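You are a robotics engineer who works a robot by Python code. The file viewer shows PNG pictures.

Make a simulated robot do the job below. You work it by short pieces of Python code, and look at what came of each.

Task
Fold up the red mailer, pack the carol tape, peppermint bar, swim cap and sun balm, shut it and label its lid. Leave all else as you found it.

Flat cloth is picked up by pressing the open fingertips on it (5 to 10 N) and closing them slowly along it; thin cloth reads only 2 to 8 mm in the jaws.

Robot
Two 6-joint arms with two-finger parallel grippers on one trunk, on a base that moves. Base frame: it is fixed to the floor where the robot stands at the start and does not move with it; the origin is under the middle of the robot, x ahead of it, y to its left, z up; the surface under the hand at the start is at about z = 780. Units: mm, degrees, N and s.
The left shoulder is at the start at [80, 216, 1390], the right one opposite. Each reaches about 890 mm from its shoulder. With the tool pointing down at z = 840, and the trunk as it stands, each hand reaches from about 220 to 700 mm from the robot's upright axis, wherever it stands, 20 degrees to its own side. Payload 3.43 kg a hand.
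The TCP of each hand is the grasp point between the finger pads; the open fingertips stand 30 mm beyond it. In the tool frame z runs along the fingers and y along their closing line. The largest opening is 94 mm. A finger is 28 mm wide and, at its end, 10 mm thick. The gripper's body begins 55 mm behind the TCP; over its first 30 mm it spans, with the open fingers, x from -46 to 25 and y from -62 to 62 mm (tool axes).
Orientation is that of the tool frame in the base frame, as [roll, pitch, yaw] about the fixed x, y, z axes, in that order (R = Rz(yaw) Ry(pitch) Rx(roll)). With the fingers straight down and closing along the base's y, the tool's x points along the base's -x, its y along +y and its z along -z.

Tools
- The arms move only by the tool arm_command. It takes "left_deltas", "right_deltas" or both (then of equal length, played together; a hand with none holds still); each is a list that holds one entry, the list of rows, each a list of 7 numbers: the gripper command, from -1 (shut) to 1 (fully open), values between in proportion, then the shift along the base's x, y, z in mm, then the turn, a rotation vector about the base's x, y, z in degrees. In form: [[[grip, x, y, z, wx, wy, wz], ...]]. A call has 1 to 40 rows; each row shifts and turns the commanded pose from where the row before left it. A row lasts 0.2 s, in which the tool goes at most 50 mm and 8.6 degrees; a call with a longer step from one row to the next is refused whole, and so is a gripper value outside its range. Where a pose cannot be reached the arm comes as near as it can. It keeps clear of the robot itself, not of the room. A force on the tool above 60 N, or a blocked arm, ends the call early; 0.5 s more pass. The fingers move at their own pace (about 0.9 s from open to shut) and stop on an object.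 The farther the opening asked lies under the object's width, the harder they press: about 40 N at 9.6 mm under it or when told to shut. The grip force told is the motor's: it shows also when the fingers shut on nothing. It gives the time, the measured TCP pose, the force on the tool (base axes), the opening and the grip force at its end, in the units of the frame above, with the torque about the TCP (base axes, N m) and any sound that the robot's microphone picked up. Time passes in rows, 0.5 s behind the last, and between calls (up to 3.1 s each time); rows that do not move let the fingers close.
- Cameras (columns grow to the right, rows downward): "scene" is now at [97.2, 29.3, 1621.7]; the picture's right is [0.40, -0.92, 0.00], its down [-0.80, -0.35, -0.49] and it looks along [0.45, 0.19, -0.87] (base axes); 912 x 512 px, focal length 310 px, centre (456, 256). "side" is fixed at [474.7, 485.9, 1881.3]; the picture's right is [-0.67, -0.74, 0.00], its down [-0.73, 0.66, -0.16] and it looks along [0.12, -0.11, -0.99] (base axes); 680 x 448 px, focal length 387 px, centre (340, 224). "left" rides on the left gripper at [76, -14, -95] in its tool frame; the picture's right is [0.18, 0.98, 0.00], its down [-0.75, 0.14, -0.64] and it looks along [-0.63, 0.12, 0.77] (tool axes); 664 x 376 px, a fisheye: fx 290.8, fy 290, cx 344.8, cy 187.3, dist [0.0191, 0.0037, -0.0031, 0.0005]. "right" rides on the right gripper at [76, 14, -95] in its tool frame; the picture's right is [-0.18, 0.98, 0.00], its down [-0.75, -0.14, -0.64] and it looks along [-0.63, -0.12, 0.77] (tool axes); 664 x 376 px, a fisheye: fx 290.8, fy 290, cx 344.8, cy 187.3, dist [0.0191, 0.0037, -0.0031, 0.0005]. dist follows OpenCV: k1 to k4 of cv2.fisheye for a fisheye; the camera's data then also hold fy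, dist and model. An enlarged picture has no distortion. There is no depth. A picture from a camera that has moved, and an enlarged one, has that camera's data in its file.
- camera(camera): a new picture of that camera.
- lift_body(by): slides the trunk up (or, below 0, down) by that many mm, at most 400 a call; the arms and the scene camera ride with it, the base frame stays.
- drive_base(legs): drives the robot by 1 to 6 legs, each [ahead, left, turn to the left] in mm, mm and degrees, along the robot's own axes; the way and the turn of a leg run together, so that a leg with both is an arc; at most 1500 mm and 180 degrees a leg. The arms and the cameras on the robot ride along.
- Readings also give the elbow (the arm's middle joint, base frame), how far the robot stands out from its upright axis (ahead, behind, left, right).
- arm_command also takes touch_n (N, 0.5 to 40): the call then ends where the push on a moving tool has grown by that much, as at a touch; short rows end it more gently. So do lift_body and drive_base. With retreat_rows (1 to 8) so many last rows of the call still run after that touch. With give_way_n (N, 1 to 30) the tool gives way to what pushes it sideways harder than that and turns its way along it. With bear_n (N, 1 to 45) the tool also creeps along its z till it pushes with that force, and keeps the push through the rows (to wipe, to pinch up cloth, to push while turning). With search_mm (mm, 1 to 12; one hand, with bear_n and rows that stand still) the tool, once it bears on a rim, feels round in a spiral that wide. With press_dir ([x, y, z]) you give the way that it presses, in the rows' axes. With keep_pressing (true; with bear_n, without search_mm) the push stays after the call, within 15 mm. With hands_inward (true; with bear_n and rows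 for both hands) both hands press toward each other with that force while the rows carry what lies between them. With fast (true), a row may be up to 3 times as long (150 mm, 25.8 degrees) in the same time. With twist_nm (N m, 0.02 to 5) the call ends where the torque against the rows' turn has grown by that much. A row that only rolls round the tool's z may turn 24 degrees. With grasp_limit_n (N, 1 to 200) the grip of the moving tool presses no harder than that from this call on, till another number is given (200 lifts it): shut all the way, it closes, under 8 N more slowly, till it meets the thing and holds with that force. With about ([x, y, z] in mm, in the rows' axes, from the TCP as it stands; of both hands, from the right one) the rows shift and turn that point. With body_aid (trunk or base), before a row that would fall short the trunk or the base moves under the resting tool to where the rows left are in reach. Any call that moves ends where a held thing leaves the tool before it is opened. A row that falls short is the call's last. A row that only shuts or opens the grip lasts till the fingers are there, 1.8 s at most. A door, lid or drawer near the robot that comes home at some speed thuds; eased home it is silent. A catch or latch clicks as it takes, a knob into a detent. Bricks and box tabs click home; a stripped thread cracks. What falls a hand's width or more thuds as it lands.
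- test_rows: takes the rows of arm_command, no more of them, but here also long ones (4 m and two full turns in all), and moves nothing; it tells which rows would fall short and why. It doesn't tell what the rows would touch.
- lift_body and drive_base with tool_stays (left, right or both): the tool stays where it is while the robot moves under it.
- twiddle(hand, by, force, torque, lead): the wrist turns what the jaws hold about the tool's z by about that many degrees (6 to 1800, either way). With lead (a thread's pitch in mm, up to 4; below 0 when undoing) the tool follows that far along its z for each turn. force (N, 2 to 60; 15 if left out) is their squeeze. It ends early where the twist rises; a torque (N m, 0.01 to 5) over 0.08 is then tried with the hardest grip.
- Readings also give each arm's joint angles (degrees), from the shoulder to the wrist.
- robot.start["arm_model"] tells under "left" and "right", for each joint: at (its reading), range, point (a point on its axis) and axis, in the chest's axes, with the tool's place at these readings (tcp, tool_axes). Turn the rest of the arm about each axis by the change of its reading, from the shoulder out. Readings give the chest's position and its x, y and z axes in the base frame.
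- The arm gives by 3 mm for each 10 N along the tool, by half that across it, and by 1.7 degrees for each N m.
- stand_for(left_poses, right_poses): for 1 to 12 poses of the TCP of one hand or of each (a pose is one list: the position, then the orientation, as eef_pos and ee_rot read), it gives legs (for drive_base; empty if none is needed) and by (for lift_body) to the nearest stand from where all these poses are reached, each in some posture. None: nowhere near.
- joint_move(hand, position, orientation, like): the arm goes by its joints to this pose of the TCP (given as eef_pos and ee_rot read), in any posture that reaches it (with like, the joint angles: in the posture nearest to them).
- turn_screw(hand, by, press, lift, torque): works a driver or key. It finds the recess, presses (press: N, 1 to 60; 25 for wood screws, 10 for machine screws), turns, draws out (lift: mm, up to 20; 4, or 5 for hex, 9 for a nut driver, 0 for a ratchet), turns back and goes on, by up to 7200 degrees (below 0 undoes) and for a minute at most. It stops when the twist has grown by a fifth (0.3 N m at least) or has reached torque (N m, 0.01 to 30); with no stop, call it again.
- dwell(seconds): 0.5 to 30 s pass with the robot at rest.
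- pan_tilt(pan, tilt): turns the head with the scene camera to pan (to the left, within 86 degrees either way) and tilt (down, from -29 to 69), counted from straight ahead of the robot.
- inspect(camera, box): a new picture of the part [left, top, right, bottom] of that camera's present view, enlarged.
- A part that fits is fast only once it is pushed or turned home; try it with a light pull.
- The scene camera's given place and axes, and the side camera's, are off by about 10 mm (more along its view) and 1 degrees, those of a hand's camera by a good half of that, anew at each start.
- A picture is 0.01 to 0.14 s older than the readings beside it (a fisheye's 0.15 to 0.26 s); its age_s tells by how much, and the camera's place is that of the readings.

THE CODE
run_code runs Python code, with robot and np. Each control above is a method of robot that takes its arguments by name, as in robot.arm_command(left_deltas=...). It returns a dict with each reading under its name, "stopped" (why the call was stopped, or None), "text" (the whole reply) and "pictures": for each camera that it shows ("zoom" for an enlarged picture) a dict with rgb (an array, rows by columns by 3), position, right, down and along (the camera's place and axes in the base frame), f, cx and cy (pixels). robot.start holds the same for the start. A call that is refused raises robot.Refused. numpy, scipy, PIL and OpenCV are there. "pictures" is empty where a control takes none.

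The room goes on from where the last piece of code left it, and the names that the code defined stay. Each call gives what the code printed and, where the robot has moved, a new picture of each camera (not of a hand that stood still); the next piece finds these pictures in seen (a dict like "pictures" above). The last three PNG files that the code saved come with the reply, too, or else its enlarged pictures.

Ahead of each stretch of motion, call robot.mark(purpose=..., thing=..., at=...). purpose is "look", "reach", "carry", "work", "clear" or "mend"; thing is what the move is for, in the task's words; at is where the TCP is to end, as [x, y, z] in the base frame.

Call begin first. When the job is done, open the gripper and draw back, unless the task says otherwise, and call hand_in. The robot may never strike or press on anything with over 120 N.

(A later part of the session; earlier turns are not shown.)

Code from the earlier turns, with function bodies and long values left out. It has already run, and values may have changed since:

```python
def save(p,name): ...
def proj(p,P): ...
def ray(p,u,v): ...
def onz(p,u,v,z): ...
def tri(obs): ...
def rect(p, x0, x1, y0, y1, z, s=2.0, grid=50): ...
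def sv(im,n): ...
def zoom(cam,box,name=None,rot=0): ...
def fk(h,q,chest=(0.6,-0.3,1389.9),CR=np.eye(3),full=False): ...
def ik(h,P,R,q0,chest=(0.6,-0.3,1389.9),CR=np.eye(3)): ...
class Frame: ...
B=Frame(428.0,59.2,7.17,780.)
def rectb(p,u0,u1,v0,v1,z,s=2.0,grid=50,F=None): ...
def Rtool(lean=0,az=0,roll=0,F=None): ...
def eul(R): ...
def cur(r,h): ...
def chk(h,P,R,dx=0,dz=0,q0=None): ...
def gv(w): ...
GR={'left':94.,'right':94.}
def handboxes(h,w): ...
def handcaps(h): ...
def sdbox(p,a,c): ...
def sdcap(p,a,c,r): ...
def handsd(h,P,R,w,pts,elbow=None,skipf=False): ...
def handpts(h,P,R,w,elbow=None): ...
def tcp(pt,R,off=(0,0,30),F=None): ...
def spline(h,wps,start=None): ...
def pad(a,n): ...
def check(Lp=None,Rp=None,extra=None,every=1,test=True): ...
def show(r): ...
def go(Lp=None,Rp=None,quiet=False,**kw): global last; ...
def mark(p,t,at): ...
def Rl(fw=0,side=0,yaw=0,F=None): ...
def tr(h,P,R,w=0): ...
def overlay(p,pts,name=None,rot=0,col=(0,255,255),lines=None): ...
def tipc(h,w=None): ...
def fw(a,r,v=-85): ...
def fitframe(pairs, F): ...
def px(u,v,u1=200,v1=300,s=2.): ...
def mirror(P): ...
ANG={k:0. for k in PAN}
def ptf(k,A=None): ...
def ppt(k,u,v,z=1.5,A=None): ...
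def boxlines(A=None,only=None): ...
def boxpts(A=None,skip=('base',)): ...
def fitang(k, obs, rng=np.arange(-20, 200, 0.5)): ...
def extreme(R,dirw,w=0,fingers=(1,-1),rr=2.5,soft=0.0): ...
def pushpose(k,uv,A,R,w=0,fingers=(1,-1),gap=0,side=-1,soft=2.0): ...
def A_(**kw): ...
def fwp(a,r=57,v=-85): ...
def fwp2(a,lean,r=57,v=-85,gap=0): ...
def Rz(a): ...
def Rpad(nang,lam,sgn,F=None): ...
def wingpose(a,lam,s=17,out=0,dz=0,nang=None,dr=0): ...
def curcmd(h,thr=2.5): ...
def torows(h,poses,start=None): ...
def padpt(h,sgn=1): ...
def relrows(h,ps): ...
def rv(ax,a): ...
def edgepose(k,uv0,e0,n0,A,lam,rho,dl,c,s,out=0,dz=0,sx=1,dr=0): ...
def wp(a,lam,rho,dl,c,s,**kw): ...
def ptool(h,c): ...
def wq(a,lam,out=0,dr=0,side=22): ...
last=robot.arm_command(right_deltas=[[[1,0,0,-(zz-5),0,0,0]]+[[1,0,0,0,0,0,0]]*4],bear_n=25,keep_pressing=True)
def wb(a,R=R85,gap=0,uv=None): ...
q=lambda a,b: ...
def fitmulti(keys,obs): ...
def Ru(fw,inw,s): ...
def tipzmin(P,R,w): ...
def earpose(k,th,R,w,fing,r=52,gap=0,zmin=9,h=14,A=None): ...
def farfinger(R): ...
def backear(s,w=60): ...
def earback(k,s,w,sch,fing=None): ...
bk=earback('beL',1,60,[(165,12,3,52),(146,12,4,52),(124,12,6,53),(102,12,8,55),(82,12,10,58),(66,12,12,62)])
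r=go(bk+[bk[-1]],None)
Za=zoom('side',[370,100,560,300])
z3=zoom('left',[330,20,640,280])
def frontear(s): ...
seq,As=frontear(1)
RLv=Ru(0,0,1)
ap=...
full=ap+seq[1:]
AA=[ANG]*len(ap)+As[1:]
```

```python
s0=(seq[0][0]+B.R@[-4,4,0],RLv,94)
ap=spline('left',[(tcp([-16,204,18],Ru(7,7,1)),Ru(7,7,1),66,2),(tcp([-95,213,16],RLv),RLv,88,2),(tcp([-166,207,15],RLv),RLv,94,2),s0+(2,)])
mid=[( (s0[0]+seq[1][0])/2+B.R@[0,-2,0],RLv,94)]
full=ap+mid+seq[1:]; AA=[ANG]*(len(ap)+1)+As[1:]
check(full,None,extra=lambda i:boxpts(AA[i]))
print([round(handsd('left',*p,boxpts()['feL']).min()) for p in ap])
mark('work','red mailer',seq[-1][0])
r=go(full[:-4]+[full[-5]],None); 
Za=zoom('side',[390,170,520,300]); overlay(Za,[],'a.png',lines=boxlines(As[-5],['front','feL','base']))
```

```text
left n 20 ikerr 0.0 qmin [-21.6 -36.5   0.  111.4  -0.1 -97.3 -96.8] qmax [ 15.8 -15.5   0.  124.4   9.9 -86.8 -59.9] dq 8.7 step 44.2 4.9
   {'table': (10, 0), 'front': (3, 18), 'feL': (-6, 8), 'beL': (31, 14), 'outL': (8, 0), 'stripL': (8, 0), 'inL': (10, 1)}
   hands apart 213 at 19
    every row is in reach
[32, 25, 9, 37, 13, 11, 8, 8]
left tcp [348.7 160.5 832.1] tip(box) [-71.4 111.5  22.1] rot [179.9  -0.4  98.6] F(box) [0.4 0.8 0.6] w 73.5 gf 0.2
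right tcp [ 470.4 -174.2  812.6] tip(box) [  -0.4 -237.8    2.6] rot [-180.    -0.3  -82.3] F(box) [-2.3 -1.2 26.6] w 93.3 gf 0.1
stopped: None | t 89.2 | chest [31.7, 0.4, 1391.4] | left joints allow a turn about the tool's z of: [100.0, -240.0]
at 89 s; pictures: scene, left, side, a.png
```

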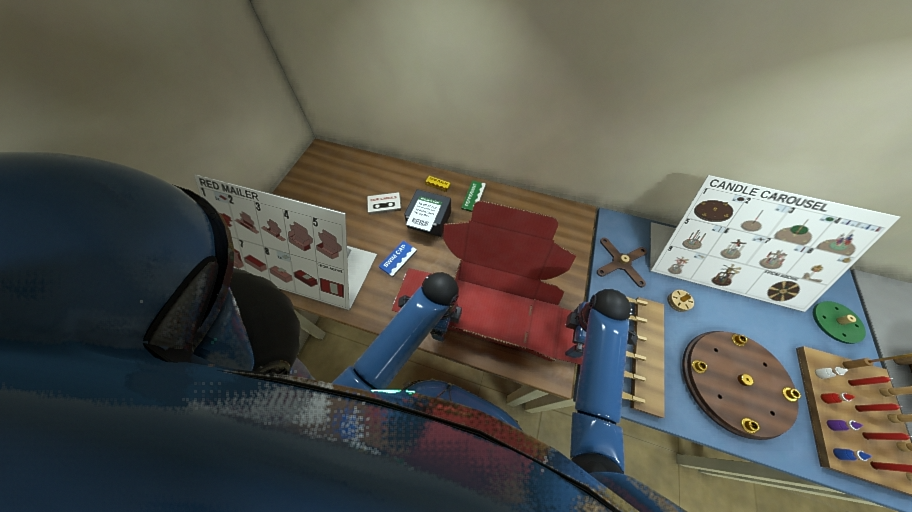

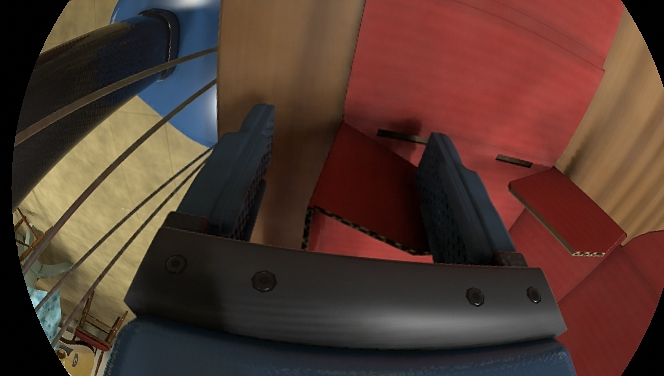

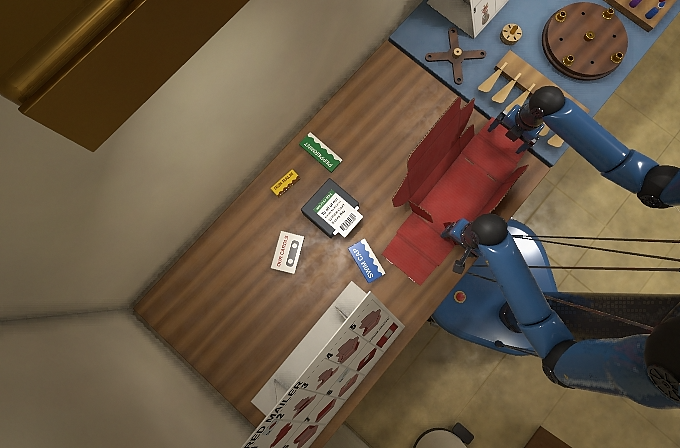

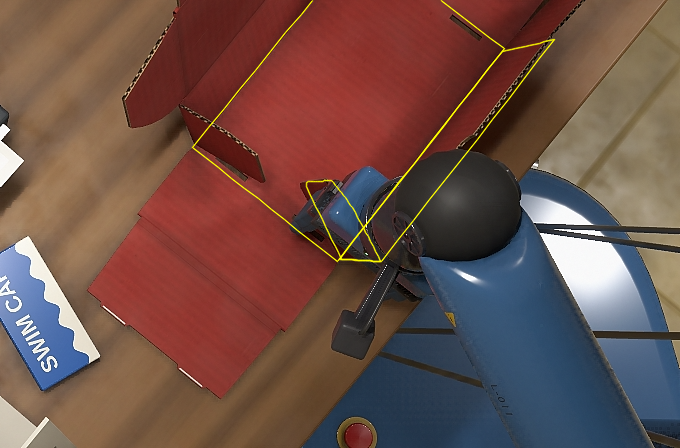

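```python
r=go(seq[-4:]+[seq[-1]]*9,None); 
z3=zoom('left',[230,60,480,270],'c.png',180)
ex=[(tcp([-73,74,15],RLv),RLv,50),(tcp([-72,84,18],RLv),RLv,80),(tcp([-71,100,30],RLv),RLv,90),(tcp([-70,110,62],RLv),RLv,94),(tcp([-64,108,90],RLv),RLv,94),(tcp([-38,90,96],RLv),RLv,94),(tcp([-14,77,86],RLv),RLv,94),(tcp([-8,73,52],RLv),RLv,94),(tcp([-8,72,22],RLv),RLv,94),(tcp([-8,72,12],RLv),RLv,94)]
ANG.update(front=80,feL=92)
check(ex,None,extra=boxpts())
mark('reach','red mailer',ex[-1][0])
r=go(ex,None)
Za=zoom('side',[370,100,560,300]); overlay(Za,[],'a.png',lines=boxlines())
```

```text
left tcp [353.8 121.1 824.7] tip(box) [-72.1  71.5  14.7] rot [179.9   0.2  98.5] F(box) [ 0.7 -0.1  0.7] w 14.5 gf 6.8
right tcp [ 470.4 -174.2  812.6] tip(box) [  -0.4 -237.8    2.6] rot [-180.    -0.3  -82.3] F(box) [-2.2 -0.8 26.4] w 93.6 gf 0.1
stopped: None | t 91.9 | chest [31.9, 0.3, 1391.4] | left joints allow a turn about the tool's z of: [110.0, -230.0]
left n 10 ikerr 0.0 qmin [ -20.9  -17.4    0.   102.8   -0.  -111.6  -68.3] qmax [-13.1  -6.1   0.  125.1   0.  -96.2 -60.5] dq 6.3 step 34.8 0.2
   {'table': (12, 9), 'front': (9, 0), 'back': (29, 9), 'feL': (-3, 3), 'beL': (20, 9), 'outL': (26, 1)}
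   hands apart 213 at 8
    every row is in reach
left tcp [419.6 134.  823.1] tip(box) [-5.5 74.6 13.1] rot [-179.5    0.1   98.6] F(box) [ 0.8 -1.5 -0.4] w 94.1 gf 0.0
right tcp [ 470.4 -174.2  812.6] tip(box) [  -0.4 -237.8    2.6] rot [-180.    -0.3  -82.3] F(box) [-2.1 -0.7 23.5] w 93.6 gf 0.0
stopped: None | t 94.4 | chest [32.1, 0.2, 1391.4] | left joints allow a turn about the tool's z of: [100.0, -230.0]
at 94 s; pictures: scene, left, side, c.png, a.png
```

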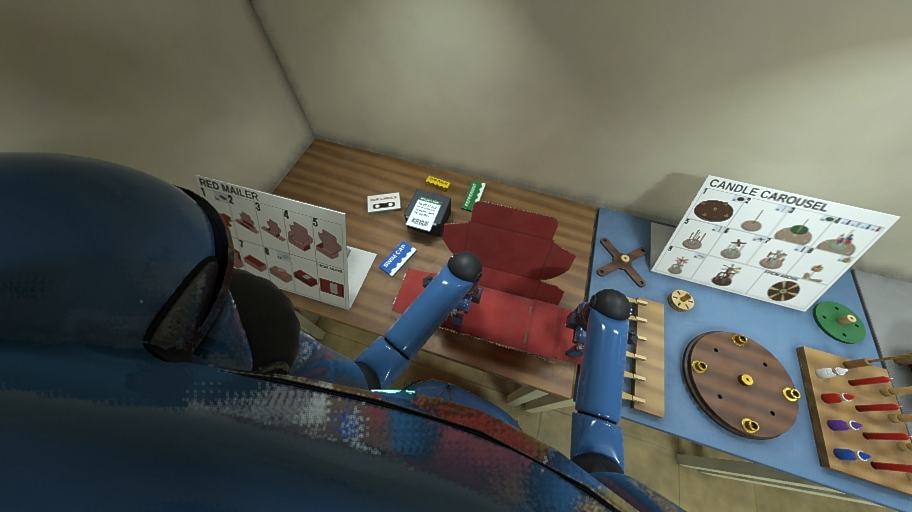

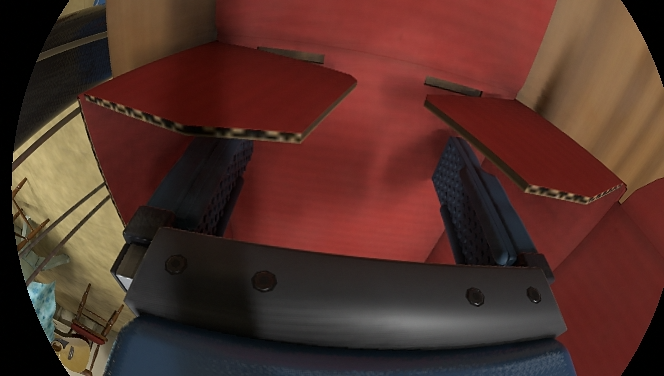

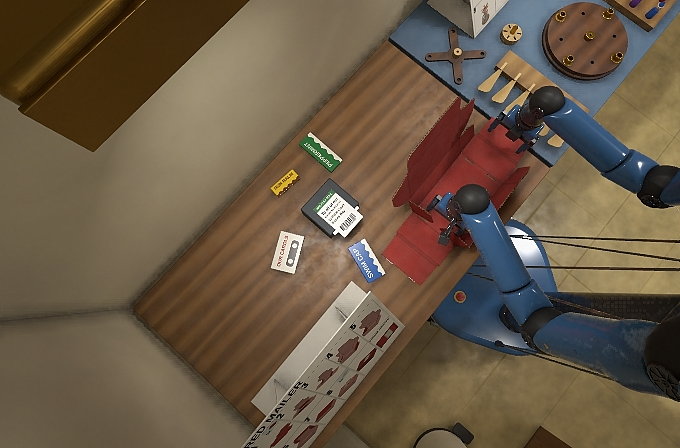

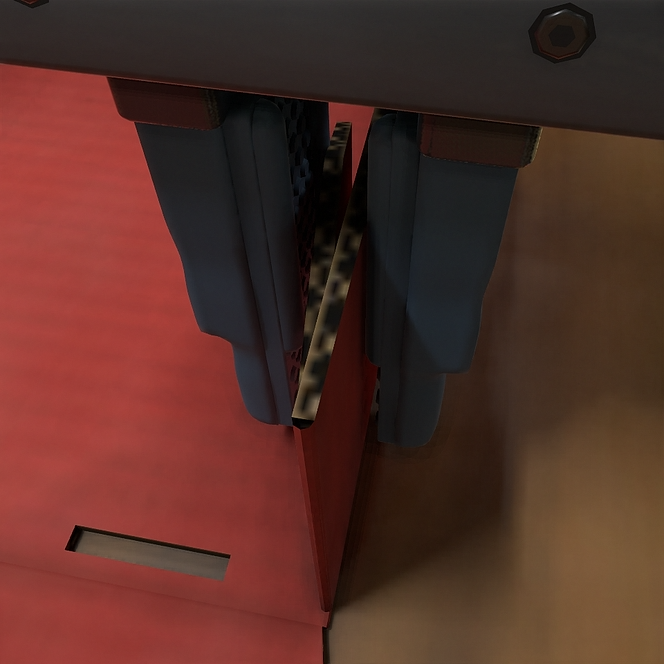

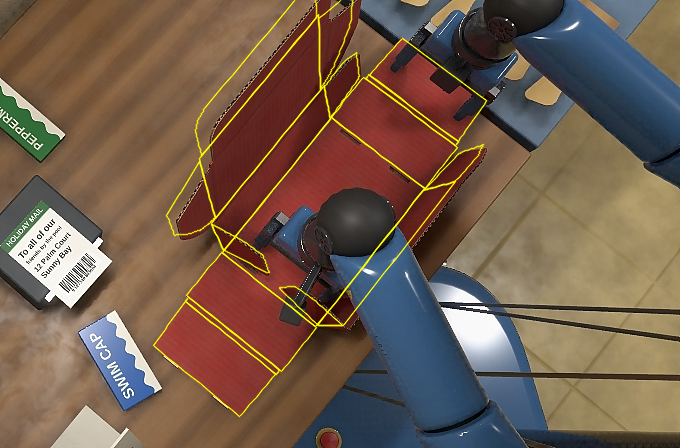

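```python
ANG.update(front=75,feL=96,beL=96,back=65)
def press(h,at,nforce,drop=None):
    global last
    zz=B.b(cur(last,h)[0]+cur(last,h)[1]@[0,0,30])[2]; g=gv(GR[h])
    d=(zz-at[2]-2) if drop is None else drop
    last=robot.arm_command(**{h+'_deltas':[[[g,0,0,-max(d,0),0,0,0]]+[[g,0,0,0,0,0,0]]*4]},bear_n=nforce,keep_pressing=True); show(last)
mark('work','red mailer',tcp([-6,74,3],RLv))
press('left',[0,0,3],25)
seq,ths,k=backear(-1); Rs=seq[0][1]
R1=Ru(-3,8,-1); R2=Ru(-8,22,-1)
ap=spline('right',[(tcp([8,-236,18],R1),R1,88,2),(tcp([52,-218,26],R2),R2,70,2),(tcp([68,-195,26],Rs),Rs,60,2),(seq[0][0]+B.R@[6,0,0],Rs,60,2)])
full=ap+seq[1:]; tt=[-3]*len(ap)+[max(t,-3) for t in ths[1:]]
check(None,full,extra=lambda i:boxpts(A_(beR=tt[i])))
print([round(handsd('right',*p,boxpts()['wingR']).min()) for p in full],[round(handsd('right',*p,boxpts()['beR']).min()) for p in ap])
print([round(handsd('right',*p,boxpts(A_(back=78))['wingR']).min()) for p in full])
```

```text
left tcp [421.1 132.7 813.3] tip(box) [-3.9 73.2  3.3] rot [-180.     0.    98.4] F(box) [-4.8  4.5 24.9] w 93.5 gf 0.1
right tcp [ 470.4 -174.2  812.6] tip(box) [  -0.3 -237.8    2.6] rot [-179.9   -0.3  -82.3] F(box) [ 0.8 -0.9 26.4] w 93.6 gf 0.1
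stopped: None | t 95.5 | chest [29.5, 1.5, 1390.0] | left joints allow a turn about the tool's z of: [100.0, -230.0]
right n 20 ikerr 0.0 qmin [ -31.    -4.4    0.    61.2   -1.7 -102.3  -99.6] qmax [  2.6  22.3   0.  101.8  29.9 -83.4 -67.5] dq 9.3 step 25.5 7.3
   {'blades': (31, 7), 'table': (7, 0), 'front': (35, 15), 'back': (5, 19), 'lid': (28, 19), 'feR': (35, 15), 'beR': (-3, 8), 'wingR': (12, 7), 'outR': (8, 9), 'stripR': (7, 9), 'inR': (5, 0)}
   hands apart 48 at 19
    every row is in reach
[79, 76, 65, 53, 44, 36, 21, 12, 37, 40, 45, 57, 67, 68, 67, 62, 54, 45, 40, 38] [45, 43, 31, 18, 8, 4, 5, 7]
[58, 59, 51, 40, 38, 35, 21, 13, 22, 30, 27, 31, 43, 49, 51, 47, 37, 26, 18, 17]
at 96 s; pictures: scene, left, side
```

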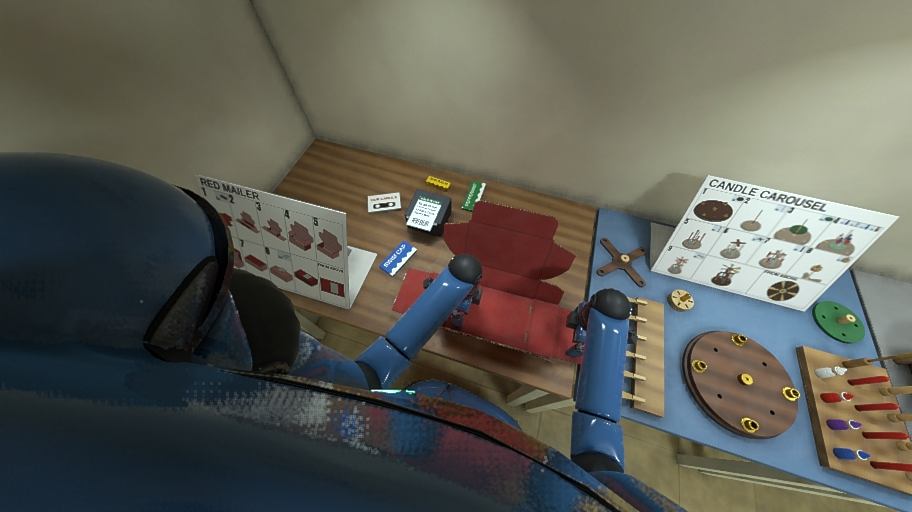

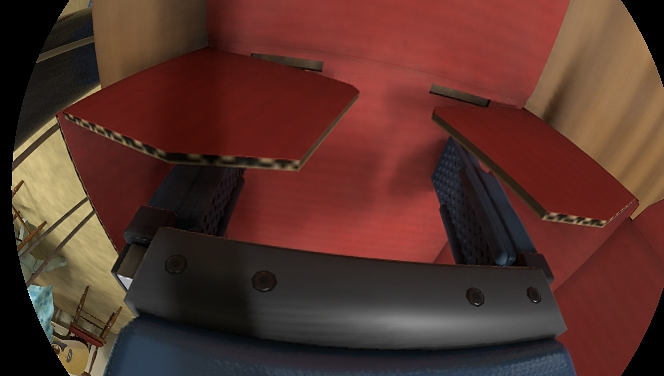

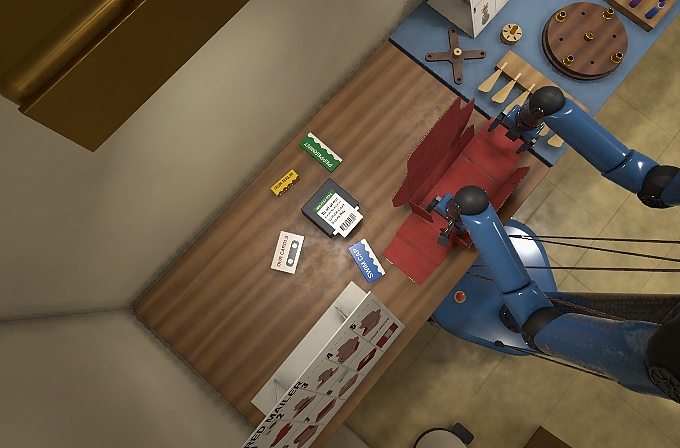

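```python
mark('reach','red mailer',seq[0][0])
go(None,ap,quiet=True); print(np.array(last['right_ft_force'])@B.R,last['stopped'],B.b(cur(last,'right')[0]),B.b(ap[-1][0]))
mark('work','red mailer',seq[-1][0])
r=go(None,seq[1:]+[seq[-1]]*8); print(np.array(r['right_mean force'])@B.R)
z3=zoom('right',[90,60,330,270],'c.png',180)
bk=earback('beR',-1,60,[(165,12,3,52),(146,12,4,52),(124,10,5,53),(102,6,6,55),(86,3,6,58)])
mark('clear','red mailer',bk[-1][0])
r=go(None,bk+[bk[-1]])
Za=zoom('side',[370,80,560,280]); overlay(Za,[],'a.png',lines=boxlines(A_(beR=95)))
Zb=zoom('scene',[430,190,610,370]); overlay(Zb,[],'b.png',lines=boxlines(A_(beR=95)))
```

```text
[0.  1.4 0. ] None [  81.  -186.9   44.6] [  80.1 -185.5   48. ]
left tcp [421.4 132.5 813.3] tip(box) [-3.7 73.   3.3] rot [-180.    -0.1   98.4] F(box) [-6.8  4.6 26. ] w 93.6 gf 0.0
right tcp [481.    0.5 830.8] tip(box) [ 42.1 -64.9  21.5] rot [-168.     3.   -81.6] F(box) [-0.5 -0.1  0.2] w 59.5 gf 0.1
stopped: None | t 102.2 | chest [32.4, -1.3, 1390.4] | right joints allow a turn about the tool's z of: [230.0, -100.0]
[-0.5 -0.4  0.1]
left tcp [421.4 132.5 813.3] tip(box) [-3.7 73.   3.3] rot [-180.    -0.1   98.4] F(box) [-5.1  4.7 25.1] w 93.6 gf 0.0
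right tcp [449.8 -78.  839.7] tip(box) [  -5.  -136.3   29.9] rot [-176.9    6.1  -81.4] F(box) [ 0.2 -0.  -0.5] w 59.8 gf 0.1
stopped: None | t 103.6 | chest [32.6, -1.3, 1390.4] | right joints allow a turn about the tool's z of: [250.0, -90.0]
at 104 s; pictures: scene, right, side, c.png, a.png, b.png
```

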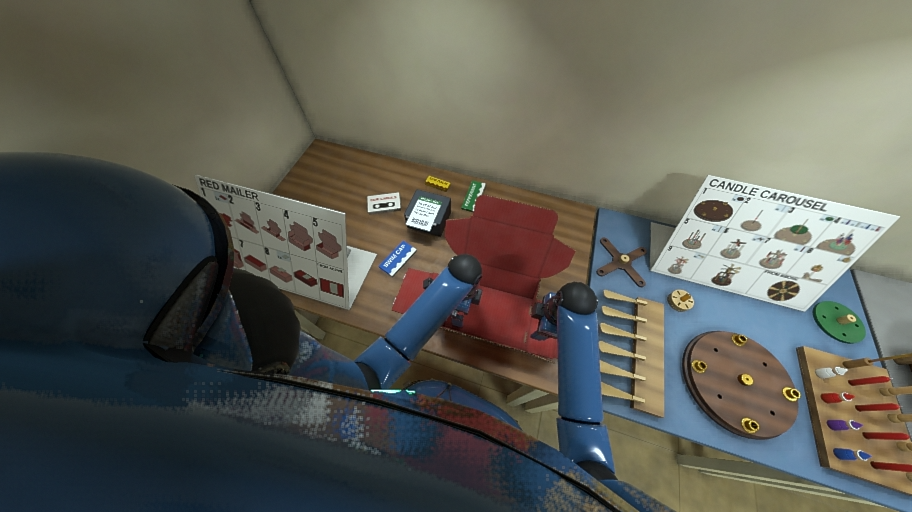

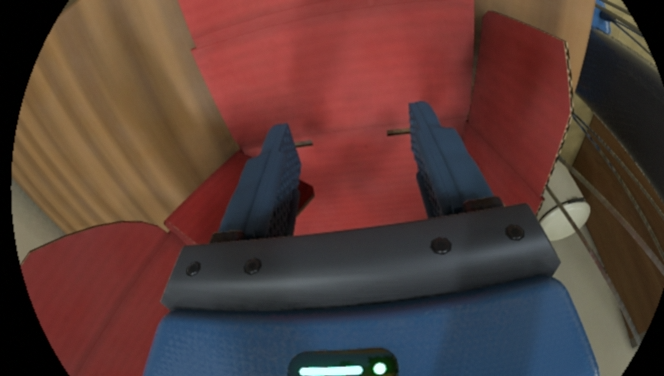

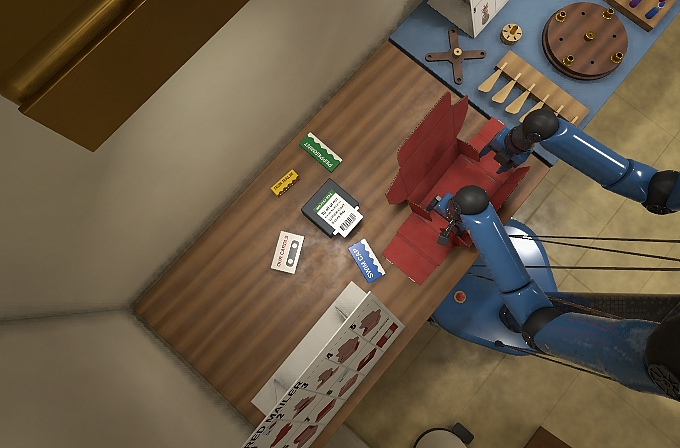

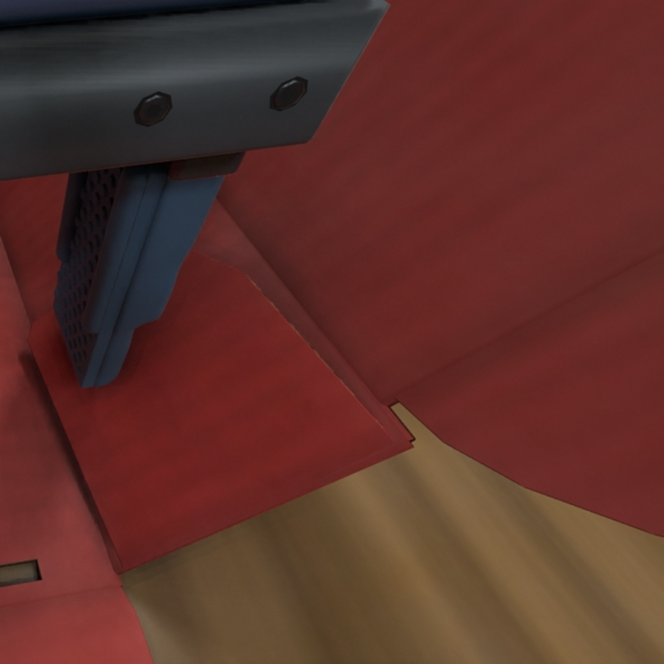

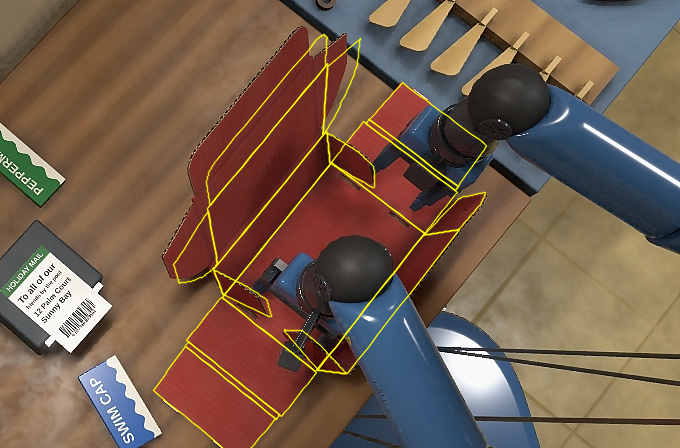

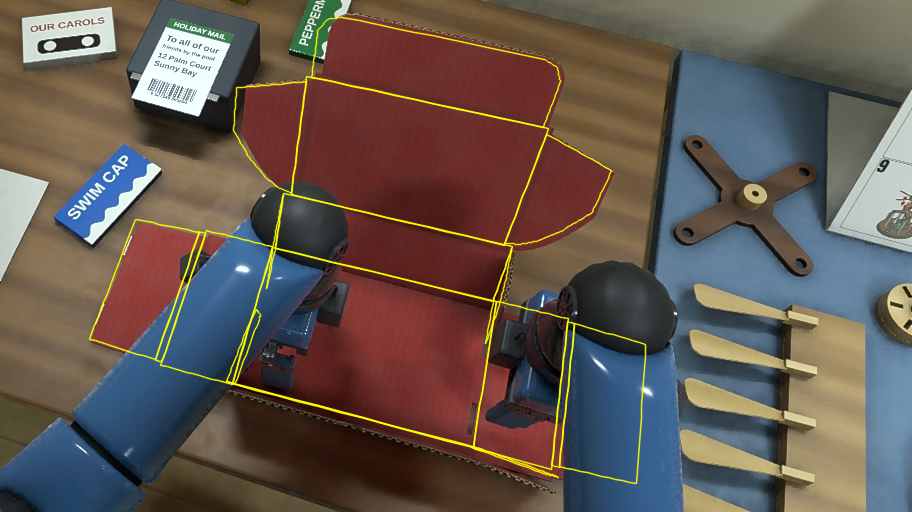

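```python
ANG.update(back=61,beR=95,feR=-5)
seq,As=frontear(-1); RRv=Ru(0,0,-1)
s0=(seq[0][0]+B.R@[-4,-4,0],RRv,94)
ap=spline('right',[(tcp([-10,-178,24],Ru(2,4,-1)),Ru(2,4,-1),62,2),(tcp([-24,-208,18],RRv),RRv,68,1),(tcp([-95,-214,16],RRv),RRv,88,2),(tcp([-166,-208,15],RRv),RRv,94,2),s0+(2,)])
mid=[((s0[0]+seq[1][0])/2+B.R@[0,2,0],RRv,94)]
full=ap+mid+seq[1:]; AA=[ANG]*(len(ap)+1)+As[1:]
check(None,full,extra=lambda i:boxpts(AA[i]))
print([round(handsd('right',*p,boxpts()['feR']).min()) for p in ap])
```

```text
right n 21 ikerr 0.0 qmin [-37.2 -25.7   0.  100.4   0.  -98.8 -87.6] qmax [-11.   -1.4   0.  119.    4.6 -93.3 -61.4] dq 6.8 step 42.9 4.5
   {'table': (14, 19), 'front': (3, 19), 'feR': (-5, 9), 'beR': (27, 0), 'outR': (12, 11), 'stripR': (12, 11), 'inR': (14, 11)}
   hands apart 51 at 20
    every row is in reach
[37, 34, 20, 15, 37, 11, 12, 10, 8]
at 104 s; pictures: scene, side
```

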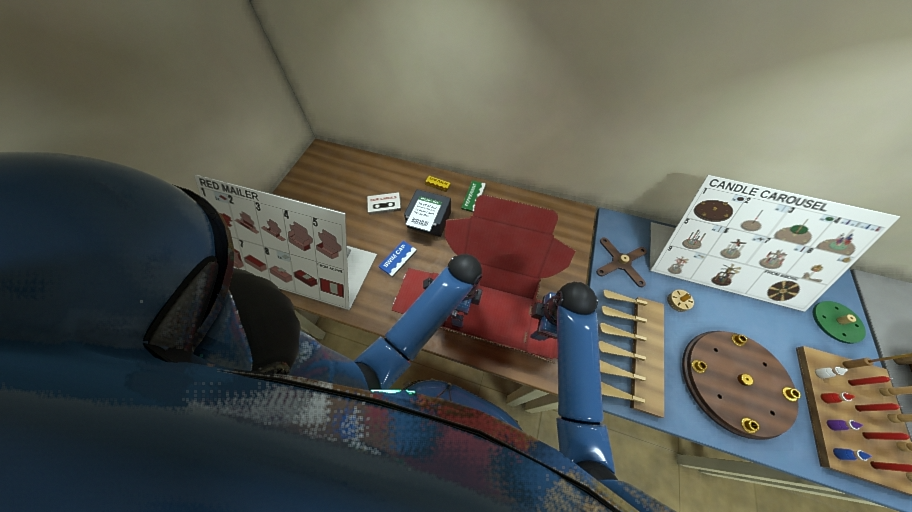

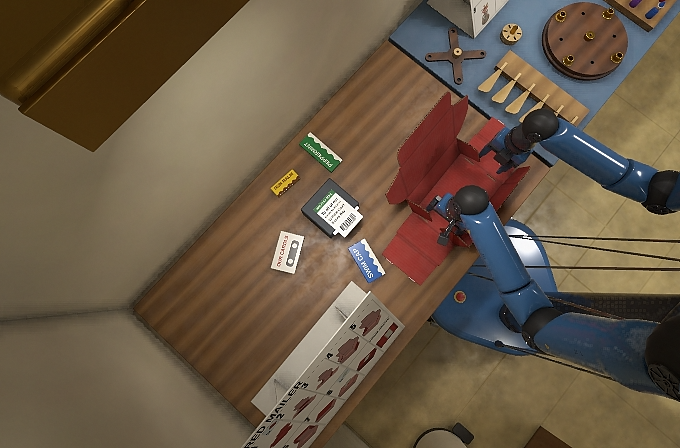

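```python
mark('work','red mailer',seq[-1][0])
r=go(None,full+[seq[-1]]*9)
z3=zoom('right',[230,60,480,270],'c.png',180)
ANG.update(front=77,feR=95)
ex=[(tcp(p,RRv),RRv,w) for p,w in (([-73,-74,15],50),([-72,-84,18],80),([-71,-100,30],90),([-70,-112,62],94),([-62,-114,94],90),([-25,-113,106],72),([8,-111,104],60),([14,-110,98],60))]
check(None,ex,extra=boxpts())
mark('reach','red mailer',ex[-1][0])
r=go(None,ex)
Za=zoom('side',[370,80,560,280]); overlay(Za,[],'a.png',lines=boxlines())
z3=zoom('right',[110,20,560,270]); overlay(z3,tipc('right'),'b.png',180,lines=boxlines(only=['beR','feR']))
```

```text
left tcp [421.5 132.8 813.3] tip(box) [-3.5 73.3  3.3] rot [180.   -0.1  98. ] F(box) [-6.1  7.8 24.2] w 93.6 gf 0.0
right tcp [374.5 -19.  825.3] tip(box) [-72.3 -70.1  15.3] rot [-179.9   -0.1  -82. ] F(box) [  2.2 -12.2   2.5] w 15.6 gf 8.5
stopped: None | t 109.7 | chest [32.5, -1.7, 1389.8] | right joints allow a turn about the tool's z of: [230.0, -110.0]
right n 8 ikerr 0.0 qmin [ -36.6   -6.3    0.   102.1   -0.  -113.4  -72.6] qmax [-25.9   7.2   0.  115.8   0.  -97.4 -61.9] dq 6.1 step 38.9 0.5
   {'table': (15, 0), 'front': (6, 0), 'feR': (-5, 2), 'beR': (15, 7), 'outR': (26, 1)}
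   hands apart 55 at 0
    every row is in reach
left tcp [420.6 133.2 812.2] tip(box) [-4.3 73.7  2.2] rot [180.    0.   98.5] F(box) [-4.2  3.  25.3] w 93.5 gf 0.1
right tcp [465.4 -46.3 908.7] tip(box) [  13.5 -110.3   98.7] rot [179.9   0.3 -81.1] F(box) [0.2 0.2 1. ] w 59.8 gf 0.1
stopped: None | t 112.2 | chest [31.0, -0.8, 1390.8] | right joints allow a turn about the tool's z of: [240.0, -90.0]
at 112 s; pictures: scene, right, side, c.png, a.png, b.png
```

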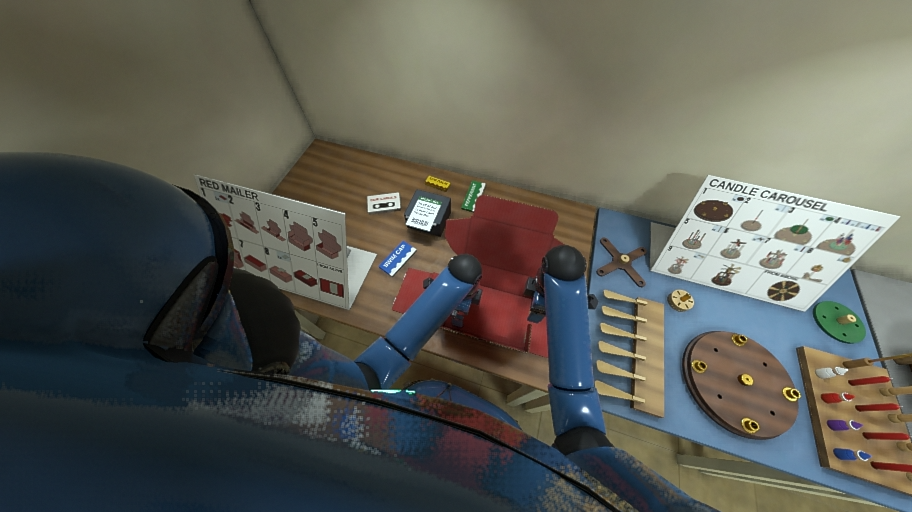

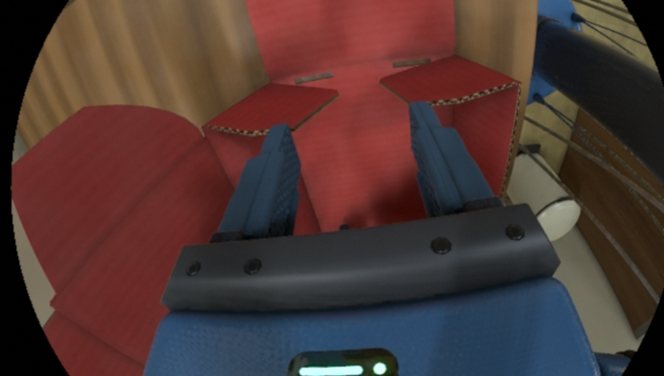

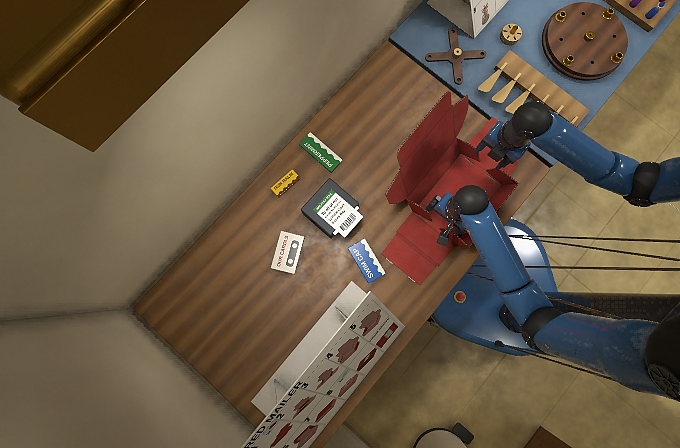

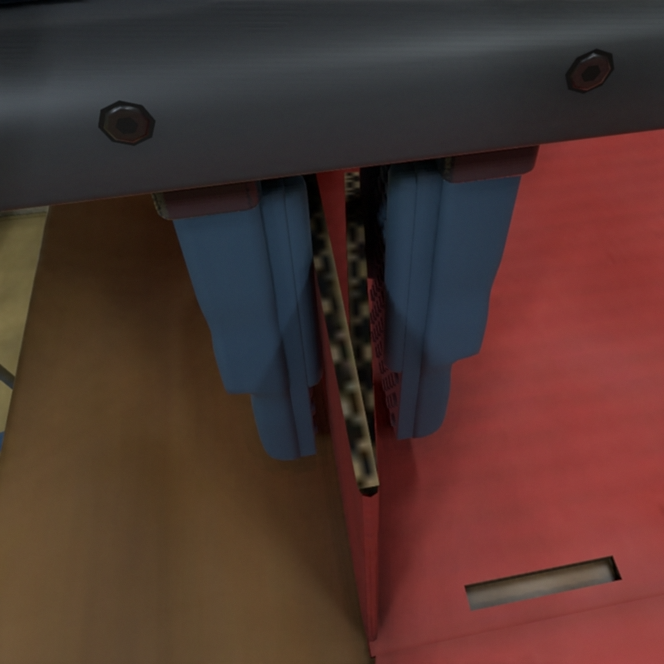

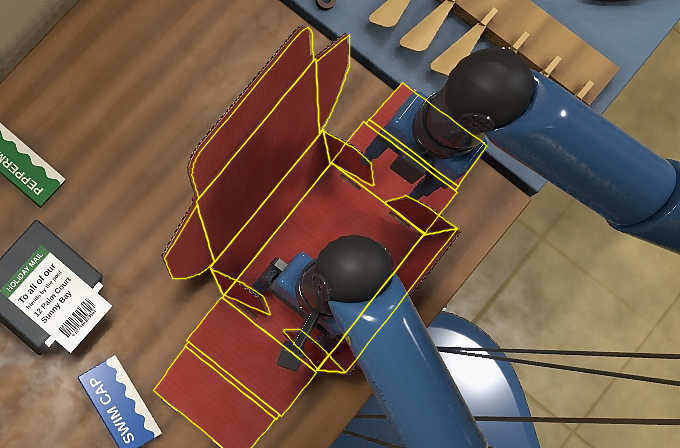

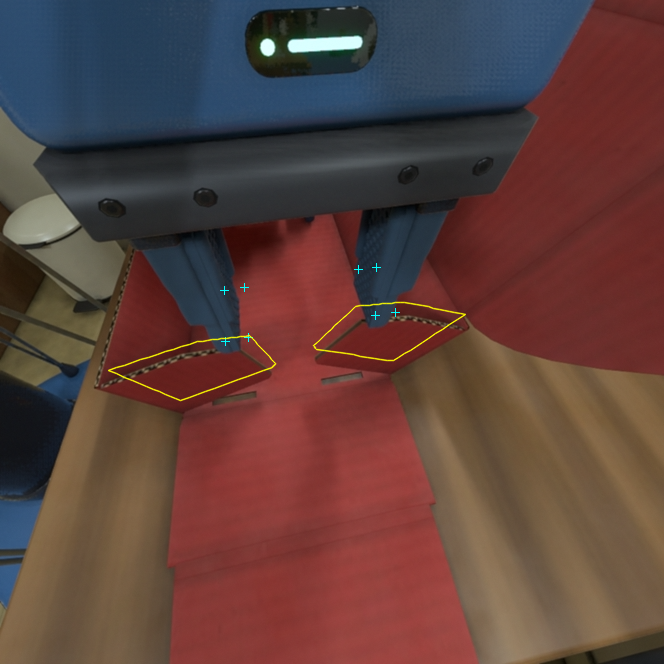

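```python
def etop(a,dz=0,v=-111):
    X=ppt('beR',143,-162,1.5,A_(back=a)); return (tcp([X[0]-2,v,X[2]+dz],RRv),RRv,0)
pre=[(tcp([38,-111,97],RRv),RRv,20),etop(61,9),etop(61,2)]
ps=[etop(a) for a in (62,67,73,79,84,87)]
mark('work','red mailer',ps[-1][0])
go(None,pre,quiet=True)
r=go(None,ps+[ps[-1]]*2); print(np.array(r['right_mean force'])@B.R)
Za=zoom('side',[370,80,560,280]); overlay(Za,[],'a.png',lines=boxlines(A_(back=87,lid=-5)))
z3=zoom('right',[110,20,560,270],'b.png',180)
```

```text
left tcp [420.6 133.2 812.2] tip(box) [-4.3 73.7  2.2] rot [180.    0.   98.5] F(box) [-2.8  2.8 24.1] w 93.6 gf 0.0
right tcp [481.1 -46.1 883.7] tip(box) [  29.  -112.5   73.7] rot [179.9   0.  -81.6] F(box) [-2.4 -0.7  5.4] w 0.0 gf 30.2
stopped: None | t 115.3 | chest [31.3, -0.7, 1391.3] | right joints allow a turn about the tool's z of: [240.0, -90.0]
[-2.7 -0.6  6.2]
at 115 s; pictures: scene, right, side, a.png, b.png
```

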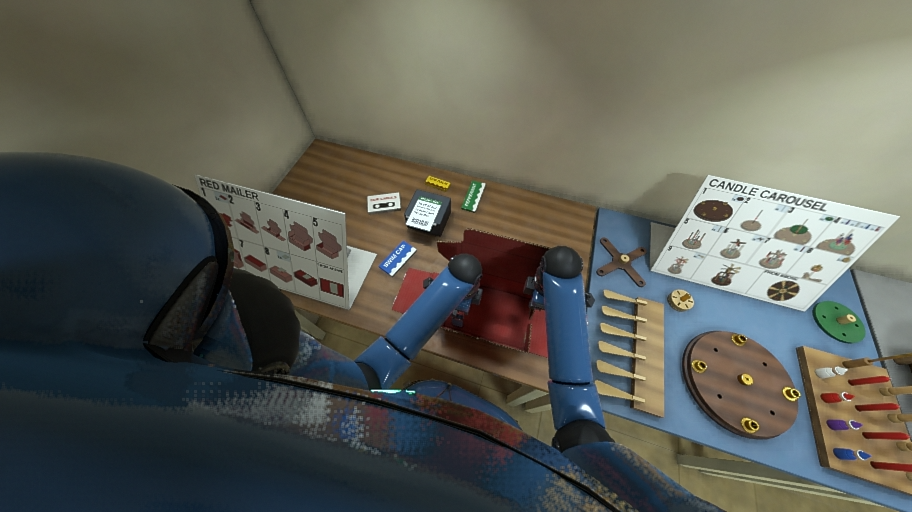

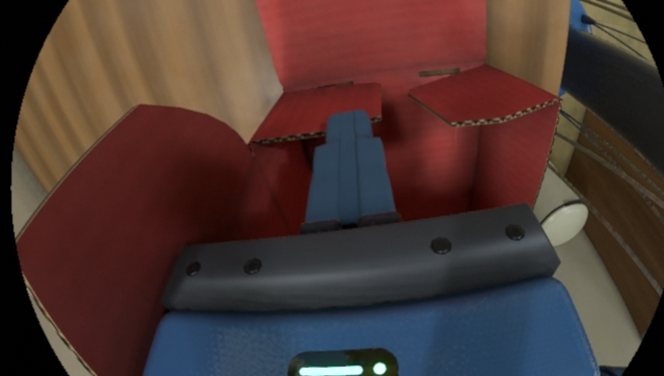

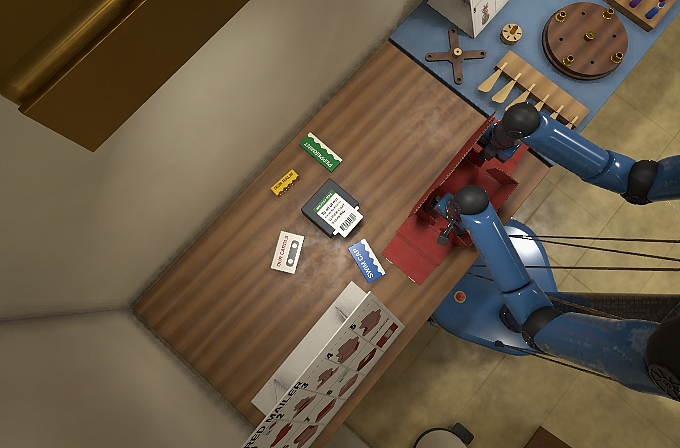

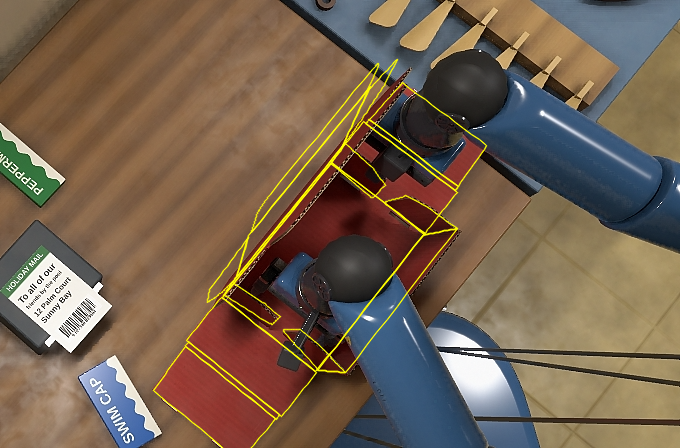

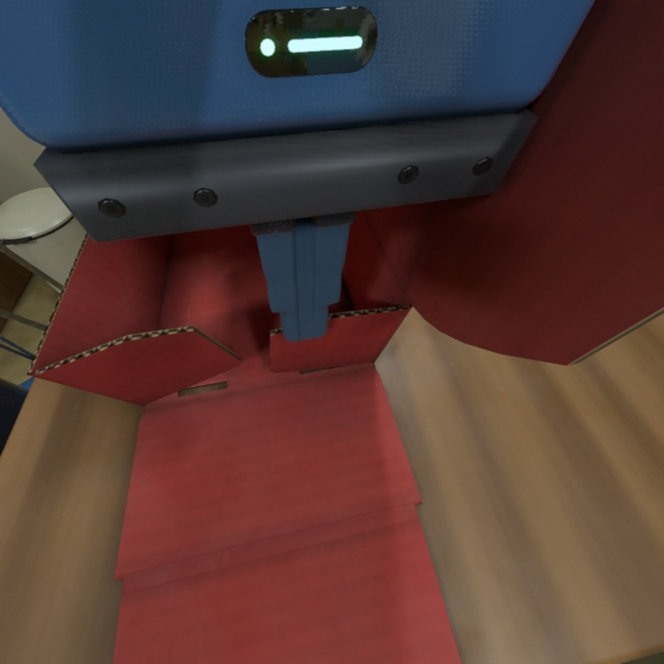

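```python
ANG.update(back=80,lid=5)
def sp(s,a,lam,rho=0,dl=0,c=(0,0),pos=0,A=None,**kw):
    """pad on free edge of inner wall, side s; c=(x along +u, depth)"""
    n_='L' if s==1 else 'R'; A=dict(A or ANG); A['out'+n_]=a
    return edgepose('in'+n_,(0,268.5*s),(1,0),(0,s),A,lam,rho,dl,c,pos,sx=-1,**kw)
P,R,_=sp(-1,0,3); print((B.R.T@R).T.round(2),B.b(P))
Ra=Rtool(0,0,80); Rb=Rtool(0,0,45)
Rp=spline('right',[(tcp([32,-116,90],RRv),RRv,0,2),(tcp([12,-160,98],Ra),Ra,20,2),(tcp([0,-205,75],Rb),Rb,70,5),sp(-1,0,3,out=3,dz=45)+(6,)])
check(None,Rp,extra=boxpts())
mark('reach','red mailer',sp(-1,0,3,out=3)[0])
r=go(None,Rp)
Za=zoom('side',[370,80,560,280]); overlay(Za,[],'a.png',lines=boxlines())
zr=zoom('right',[60,0,300,220]); overlay(zr,tipc('right'),'b.png',180,lines=boxlines(only=['inR']))
zs=zoom('side',[455,70,575,180],'c.png')
```

```text
[[-1.  -0.   0. ]
 [-0.   1.   0.1]
 [-0.   0.1 -1. ]] [   0.  -223.1   32.4]
right n 15 ikerr 0.0 qmin [ -24.6    1.     0.    97.5    0.  -110.9  -74.3] qmax [  -6.9    9.4    0.   106.7    3.1 -102.4   -1. ] dq 7.2 step 27.1 7.5
   {'blades': (16, 14), 'lid': (7, 1), 'flap': (11, 1), 'beR': (4, 0), 'wingR': (7, 1)}
   hands apart 93 at 0
    every row is in reach
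left tcp [420.7 133.2 812.2] tip(box) [-4.2 73.7  2.2] rot [180.    0.   98.5] F(box) [-4.7  3.7 24.7] w 93.6 gf 0.0
right tcp [ 468.7 -163.3  857.1] tip(box) [  -0.4 -225.    47.1] rot [ 176.9    0.2 -171.4] F(box) [0.2 0.7 0.7] w 94.1 gf 0.0
stopped: None | t 118.8 | chest [32.5, -0.0, 1390.2] | right joints allow a turn about the tool's z of: [170.0, -170.0]
at 119 s; pictures: scene, right, side, a.png, b.png, c.png
```

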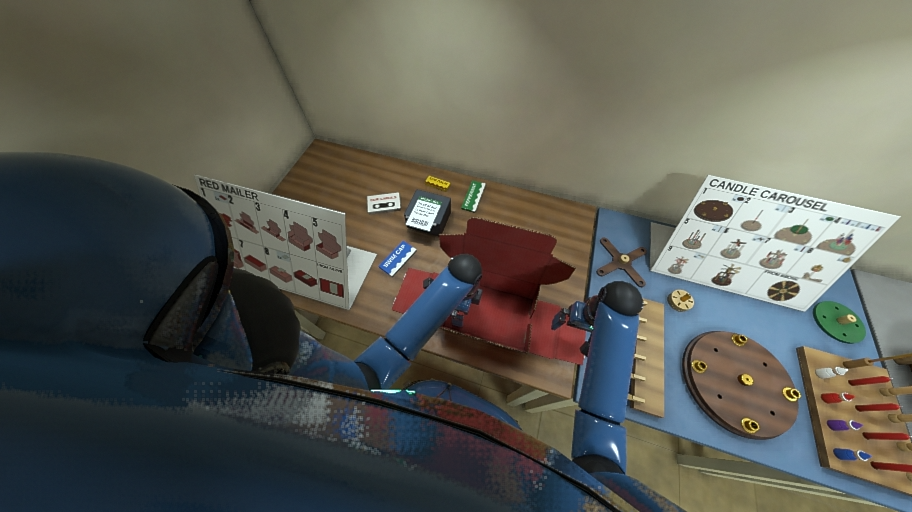

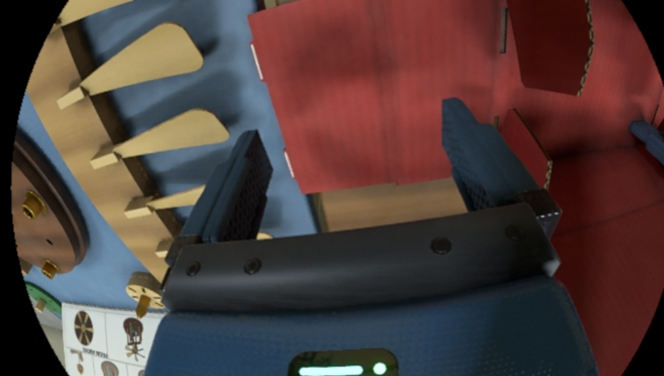

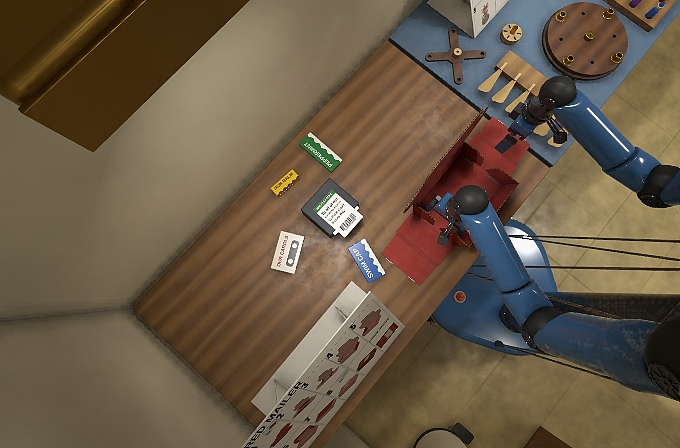

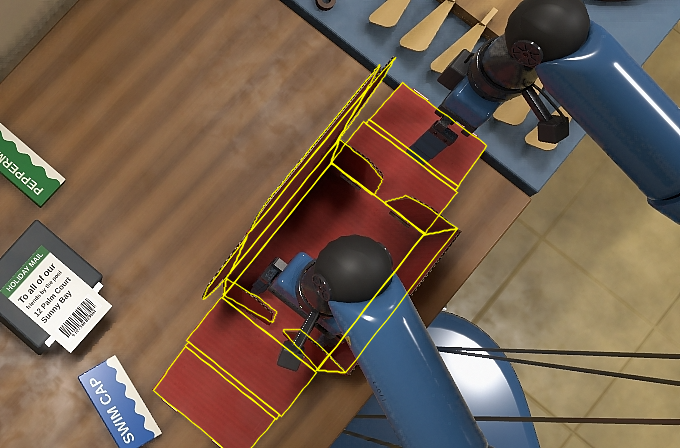

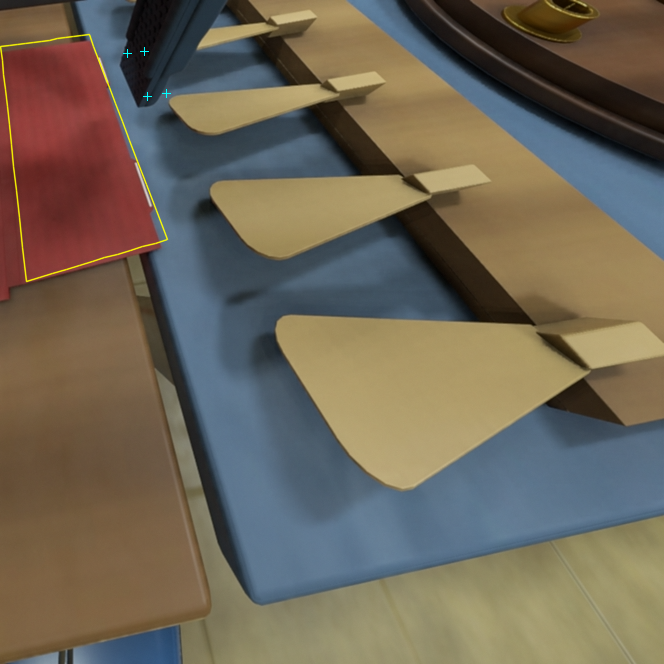

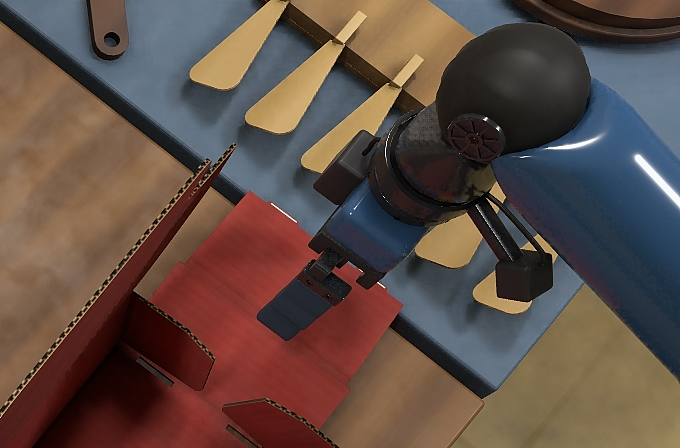

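```python
f=lambda a,b:(663-a,663-b)
for nm,a,b in (('blue corner',f(258,602),(488,392)),('our corner',f(208,613),(484,403)),('blade1 a',f(281,318),(473,291)),('blade1 b',f(402,489),(517,313)),('blade2 a',f(213,184),(416,250)),('blade2 b',f(277,258),(461,267)),('wall corner',f(161,247),(404,303))):
    X,e=tri([(zr,)+a,(zs,)+b]); print(nm,B.b(X),np.round(e,1))
```

```text
blue corner [-156.5 -254.7    0.9] [1.2 1.2]
our corner [-155.  -239.9    8.1] [1.4 1.4]
blade1 a [ -96.3 -281.1   45. ] [1.3 1.3]
blade1 b [-127.1 -284.3   51. ] [0.7 0.7]
blade2 a [ -51.8 -299.7   12.9] [1.9 1.9]
blade2 b [ -84.3 -308.6   15.2] [1.7 1.7]
wall corner [ -70.2 -263.1   10.5] [2.5 2.5]
at 119 s; pictures: none, as the robot has not moved
```

```python
zA=zoom('right',[190,0,330,200],'a.png'); zB=zoom('right',[400,0,600,200],'b.png'); zC=zoom('scene',[570,280,680,410],'c.png')
```

```text
at 119 s; pictures: a.png, b.png, c.png
```

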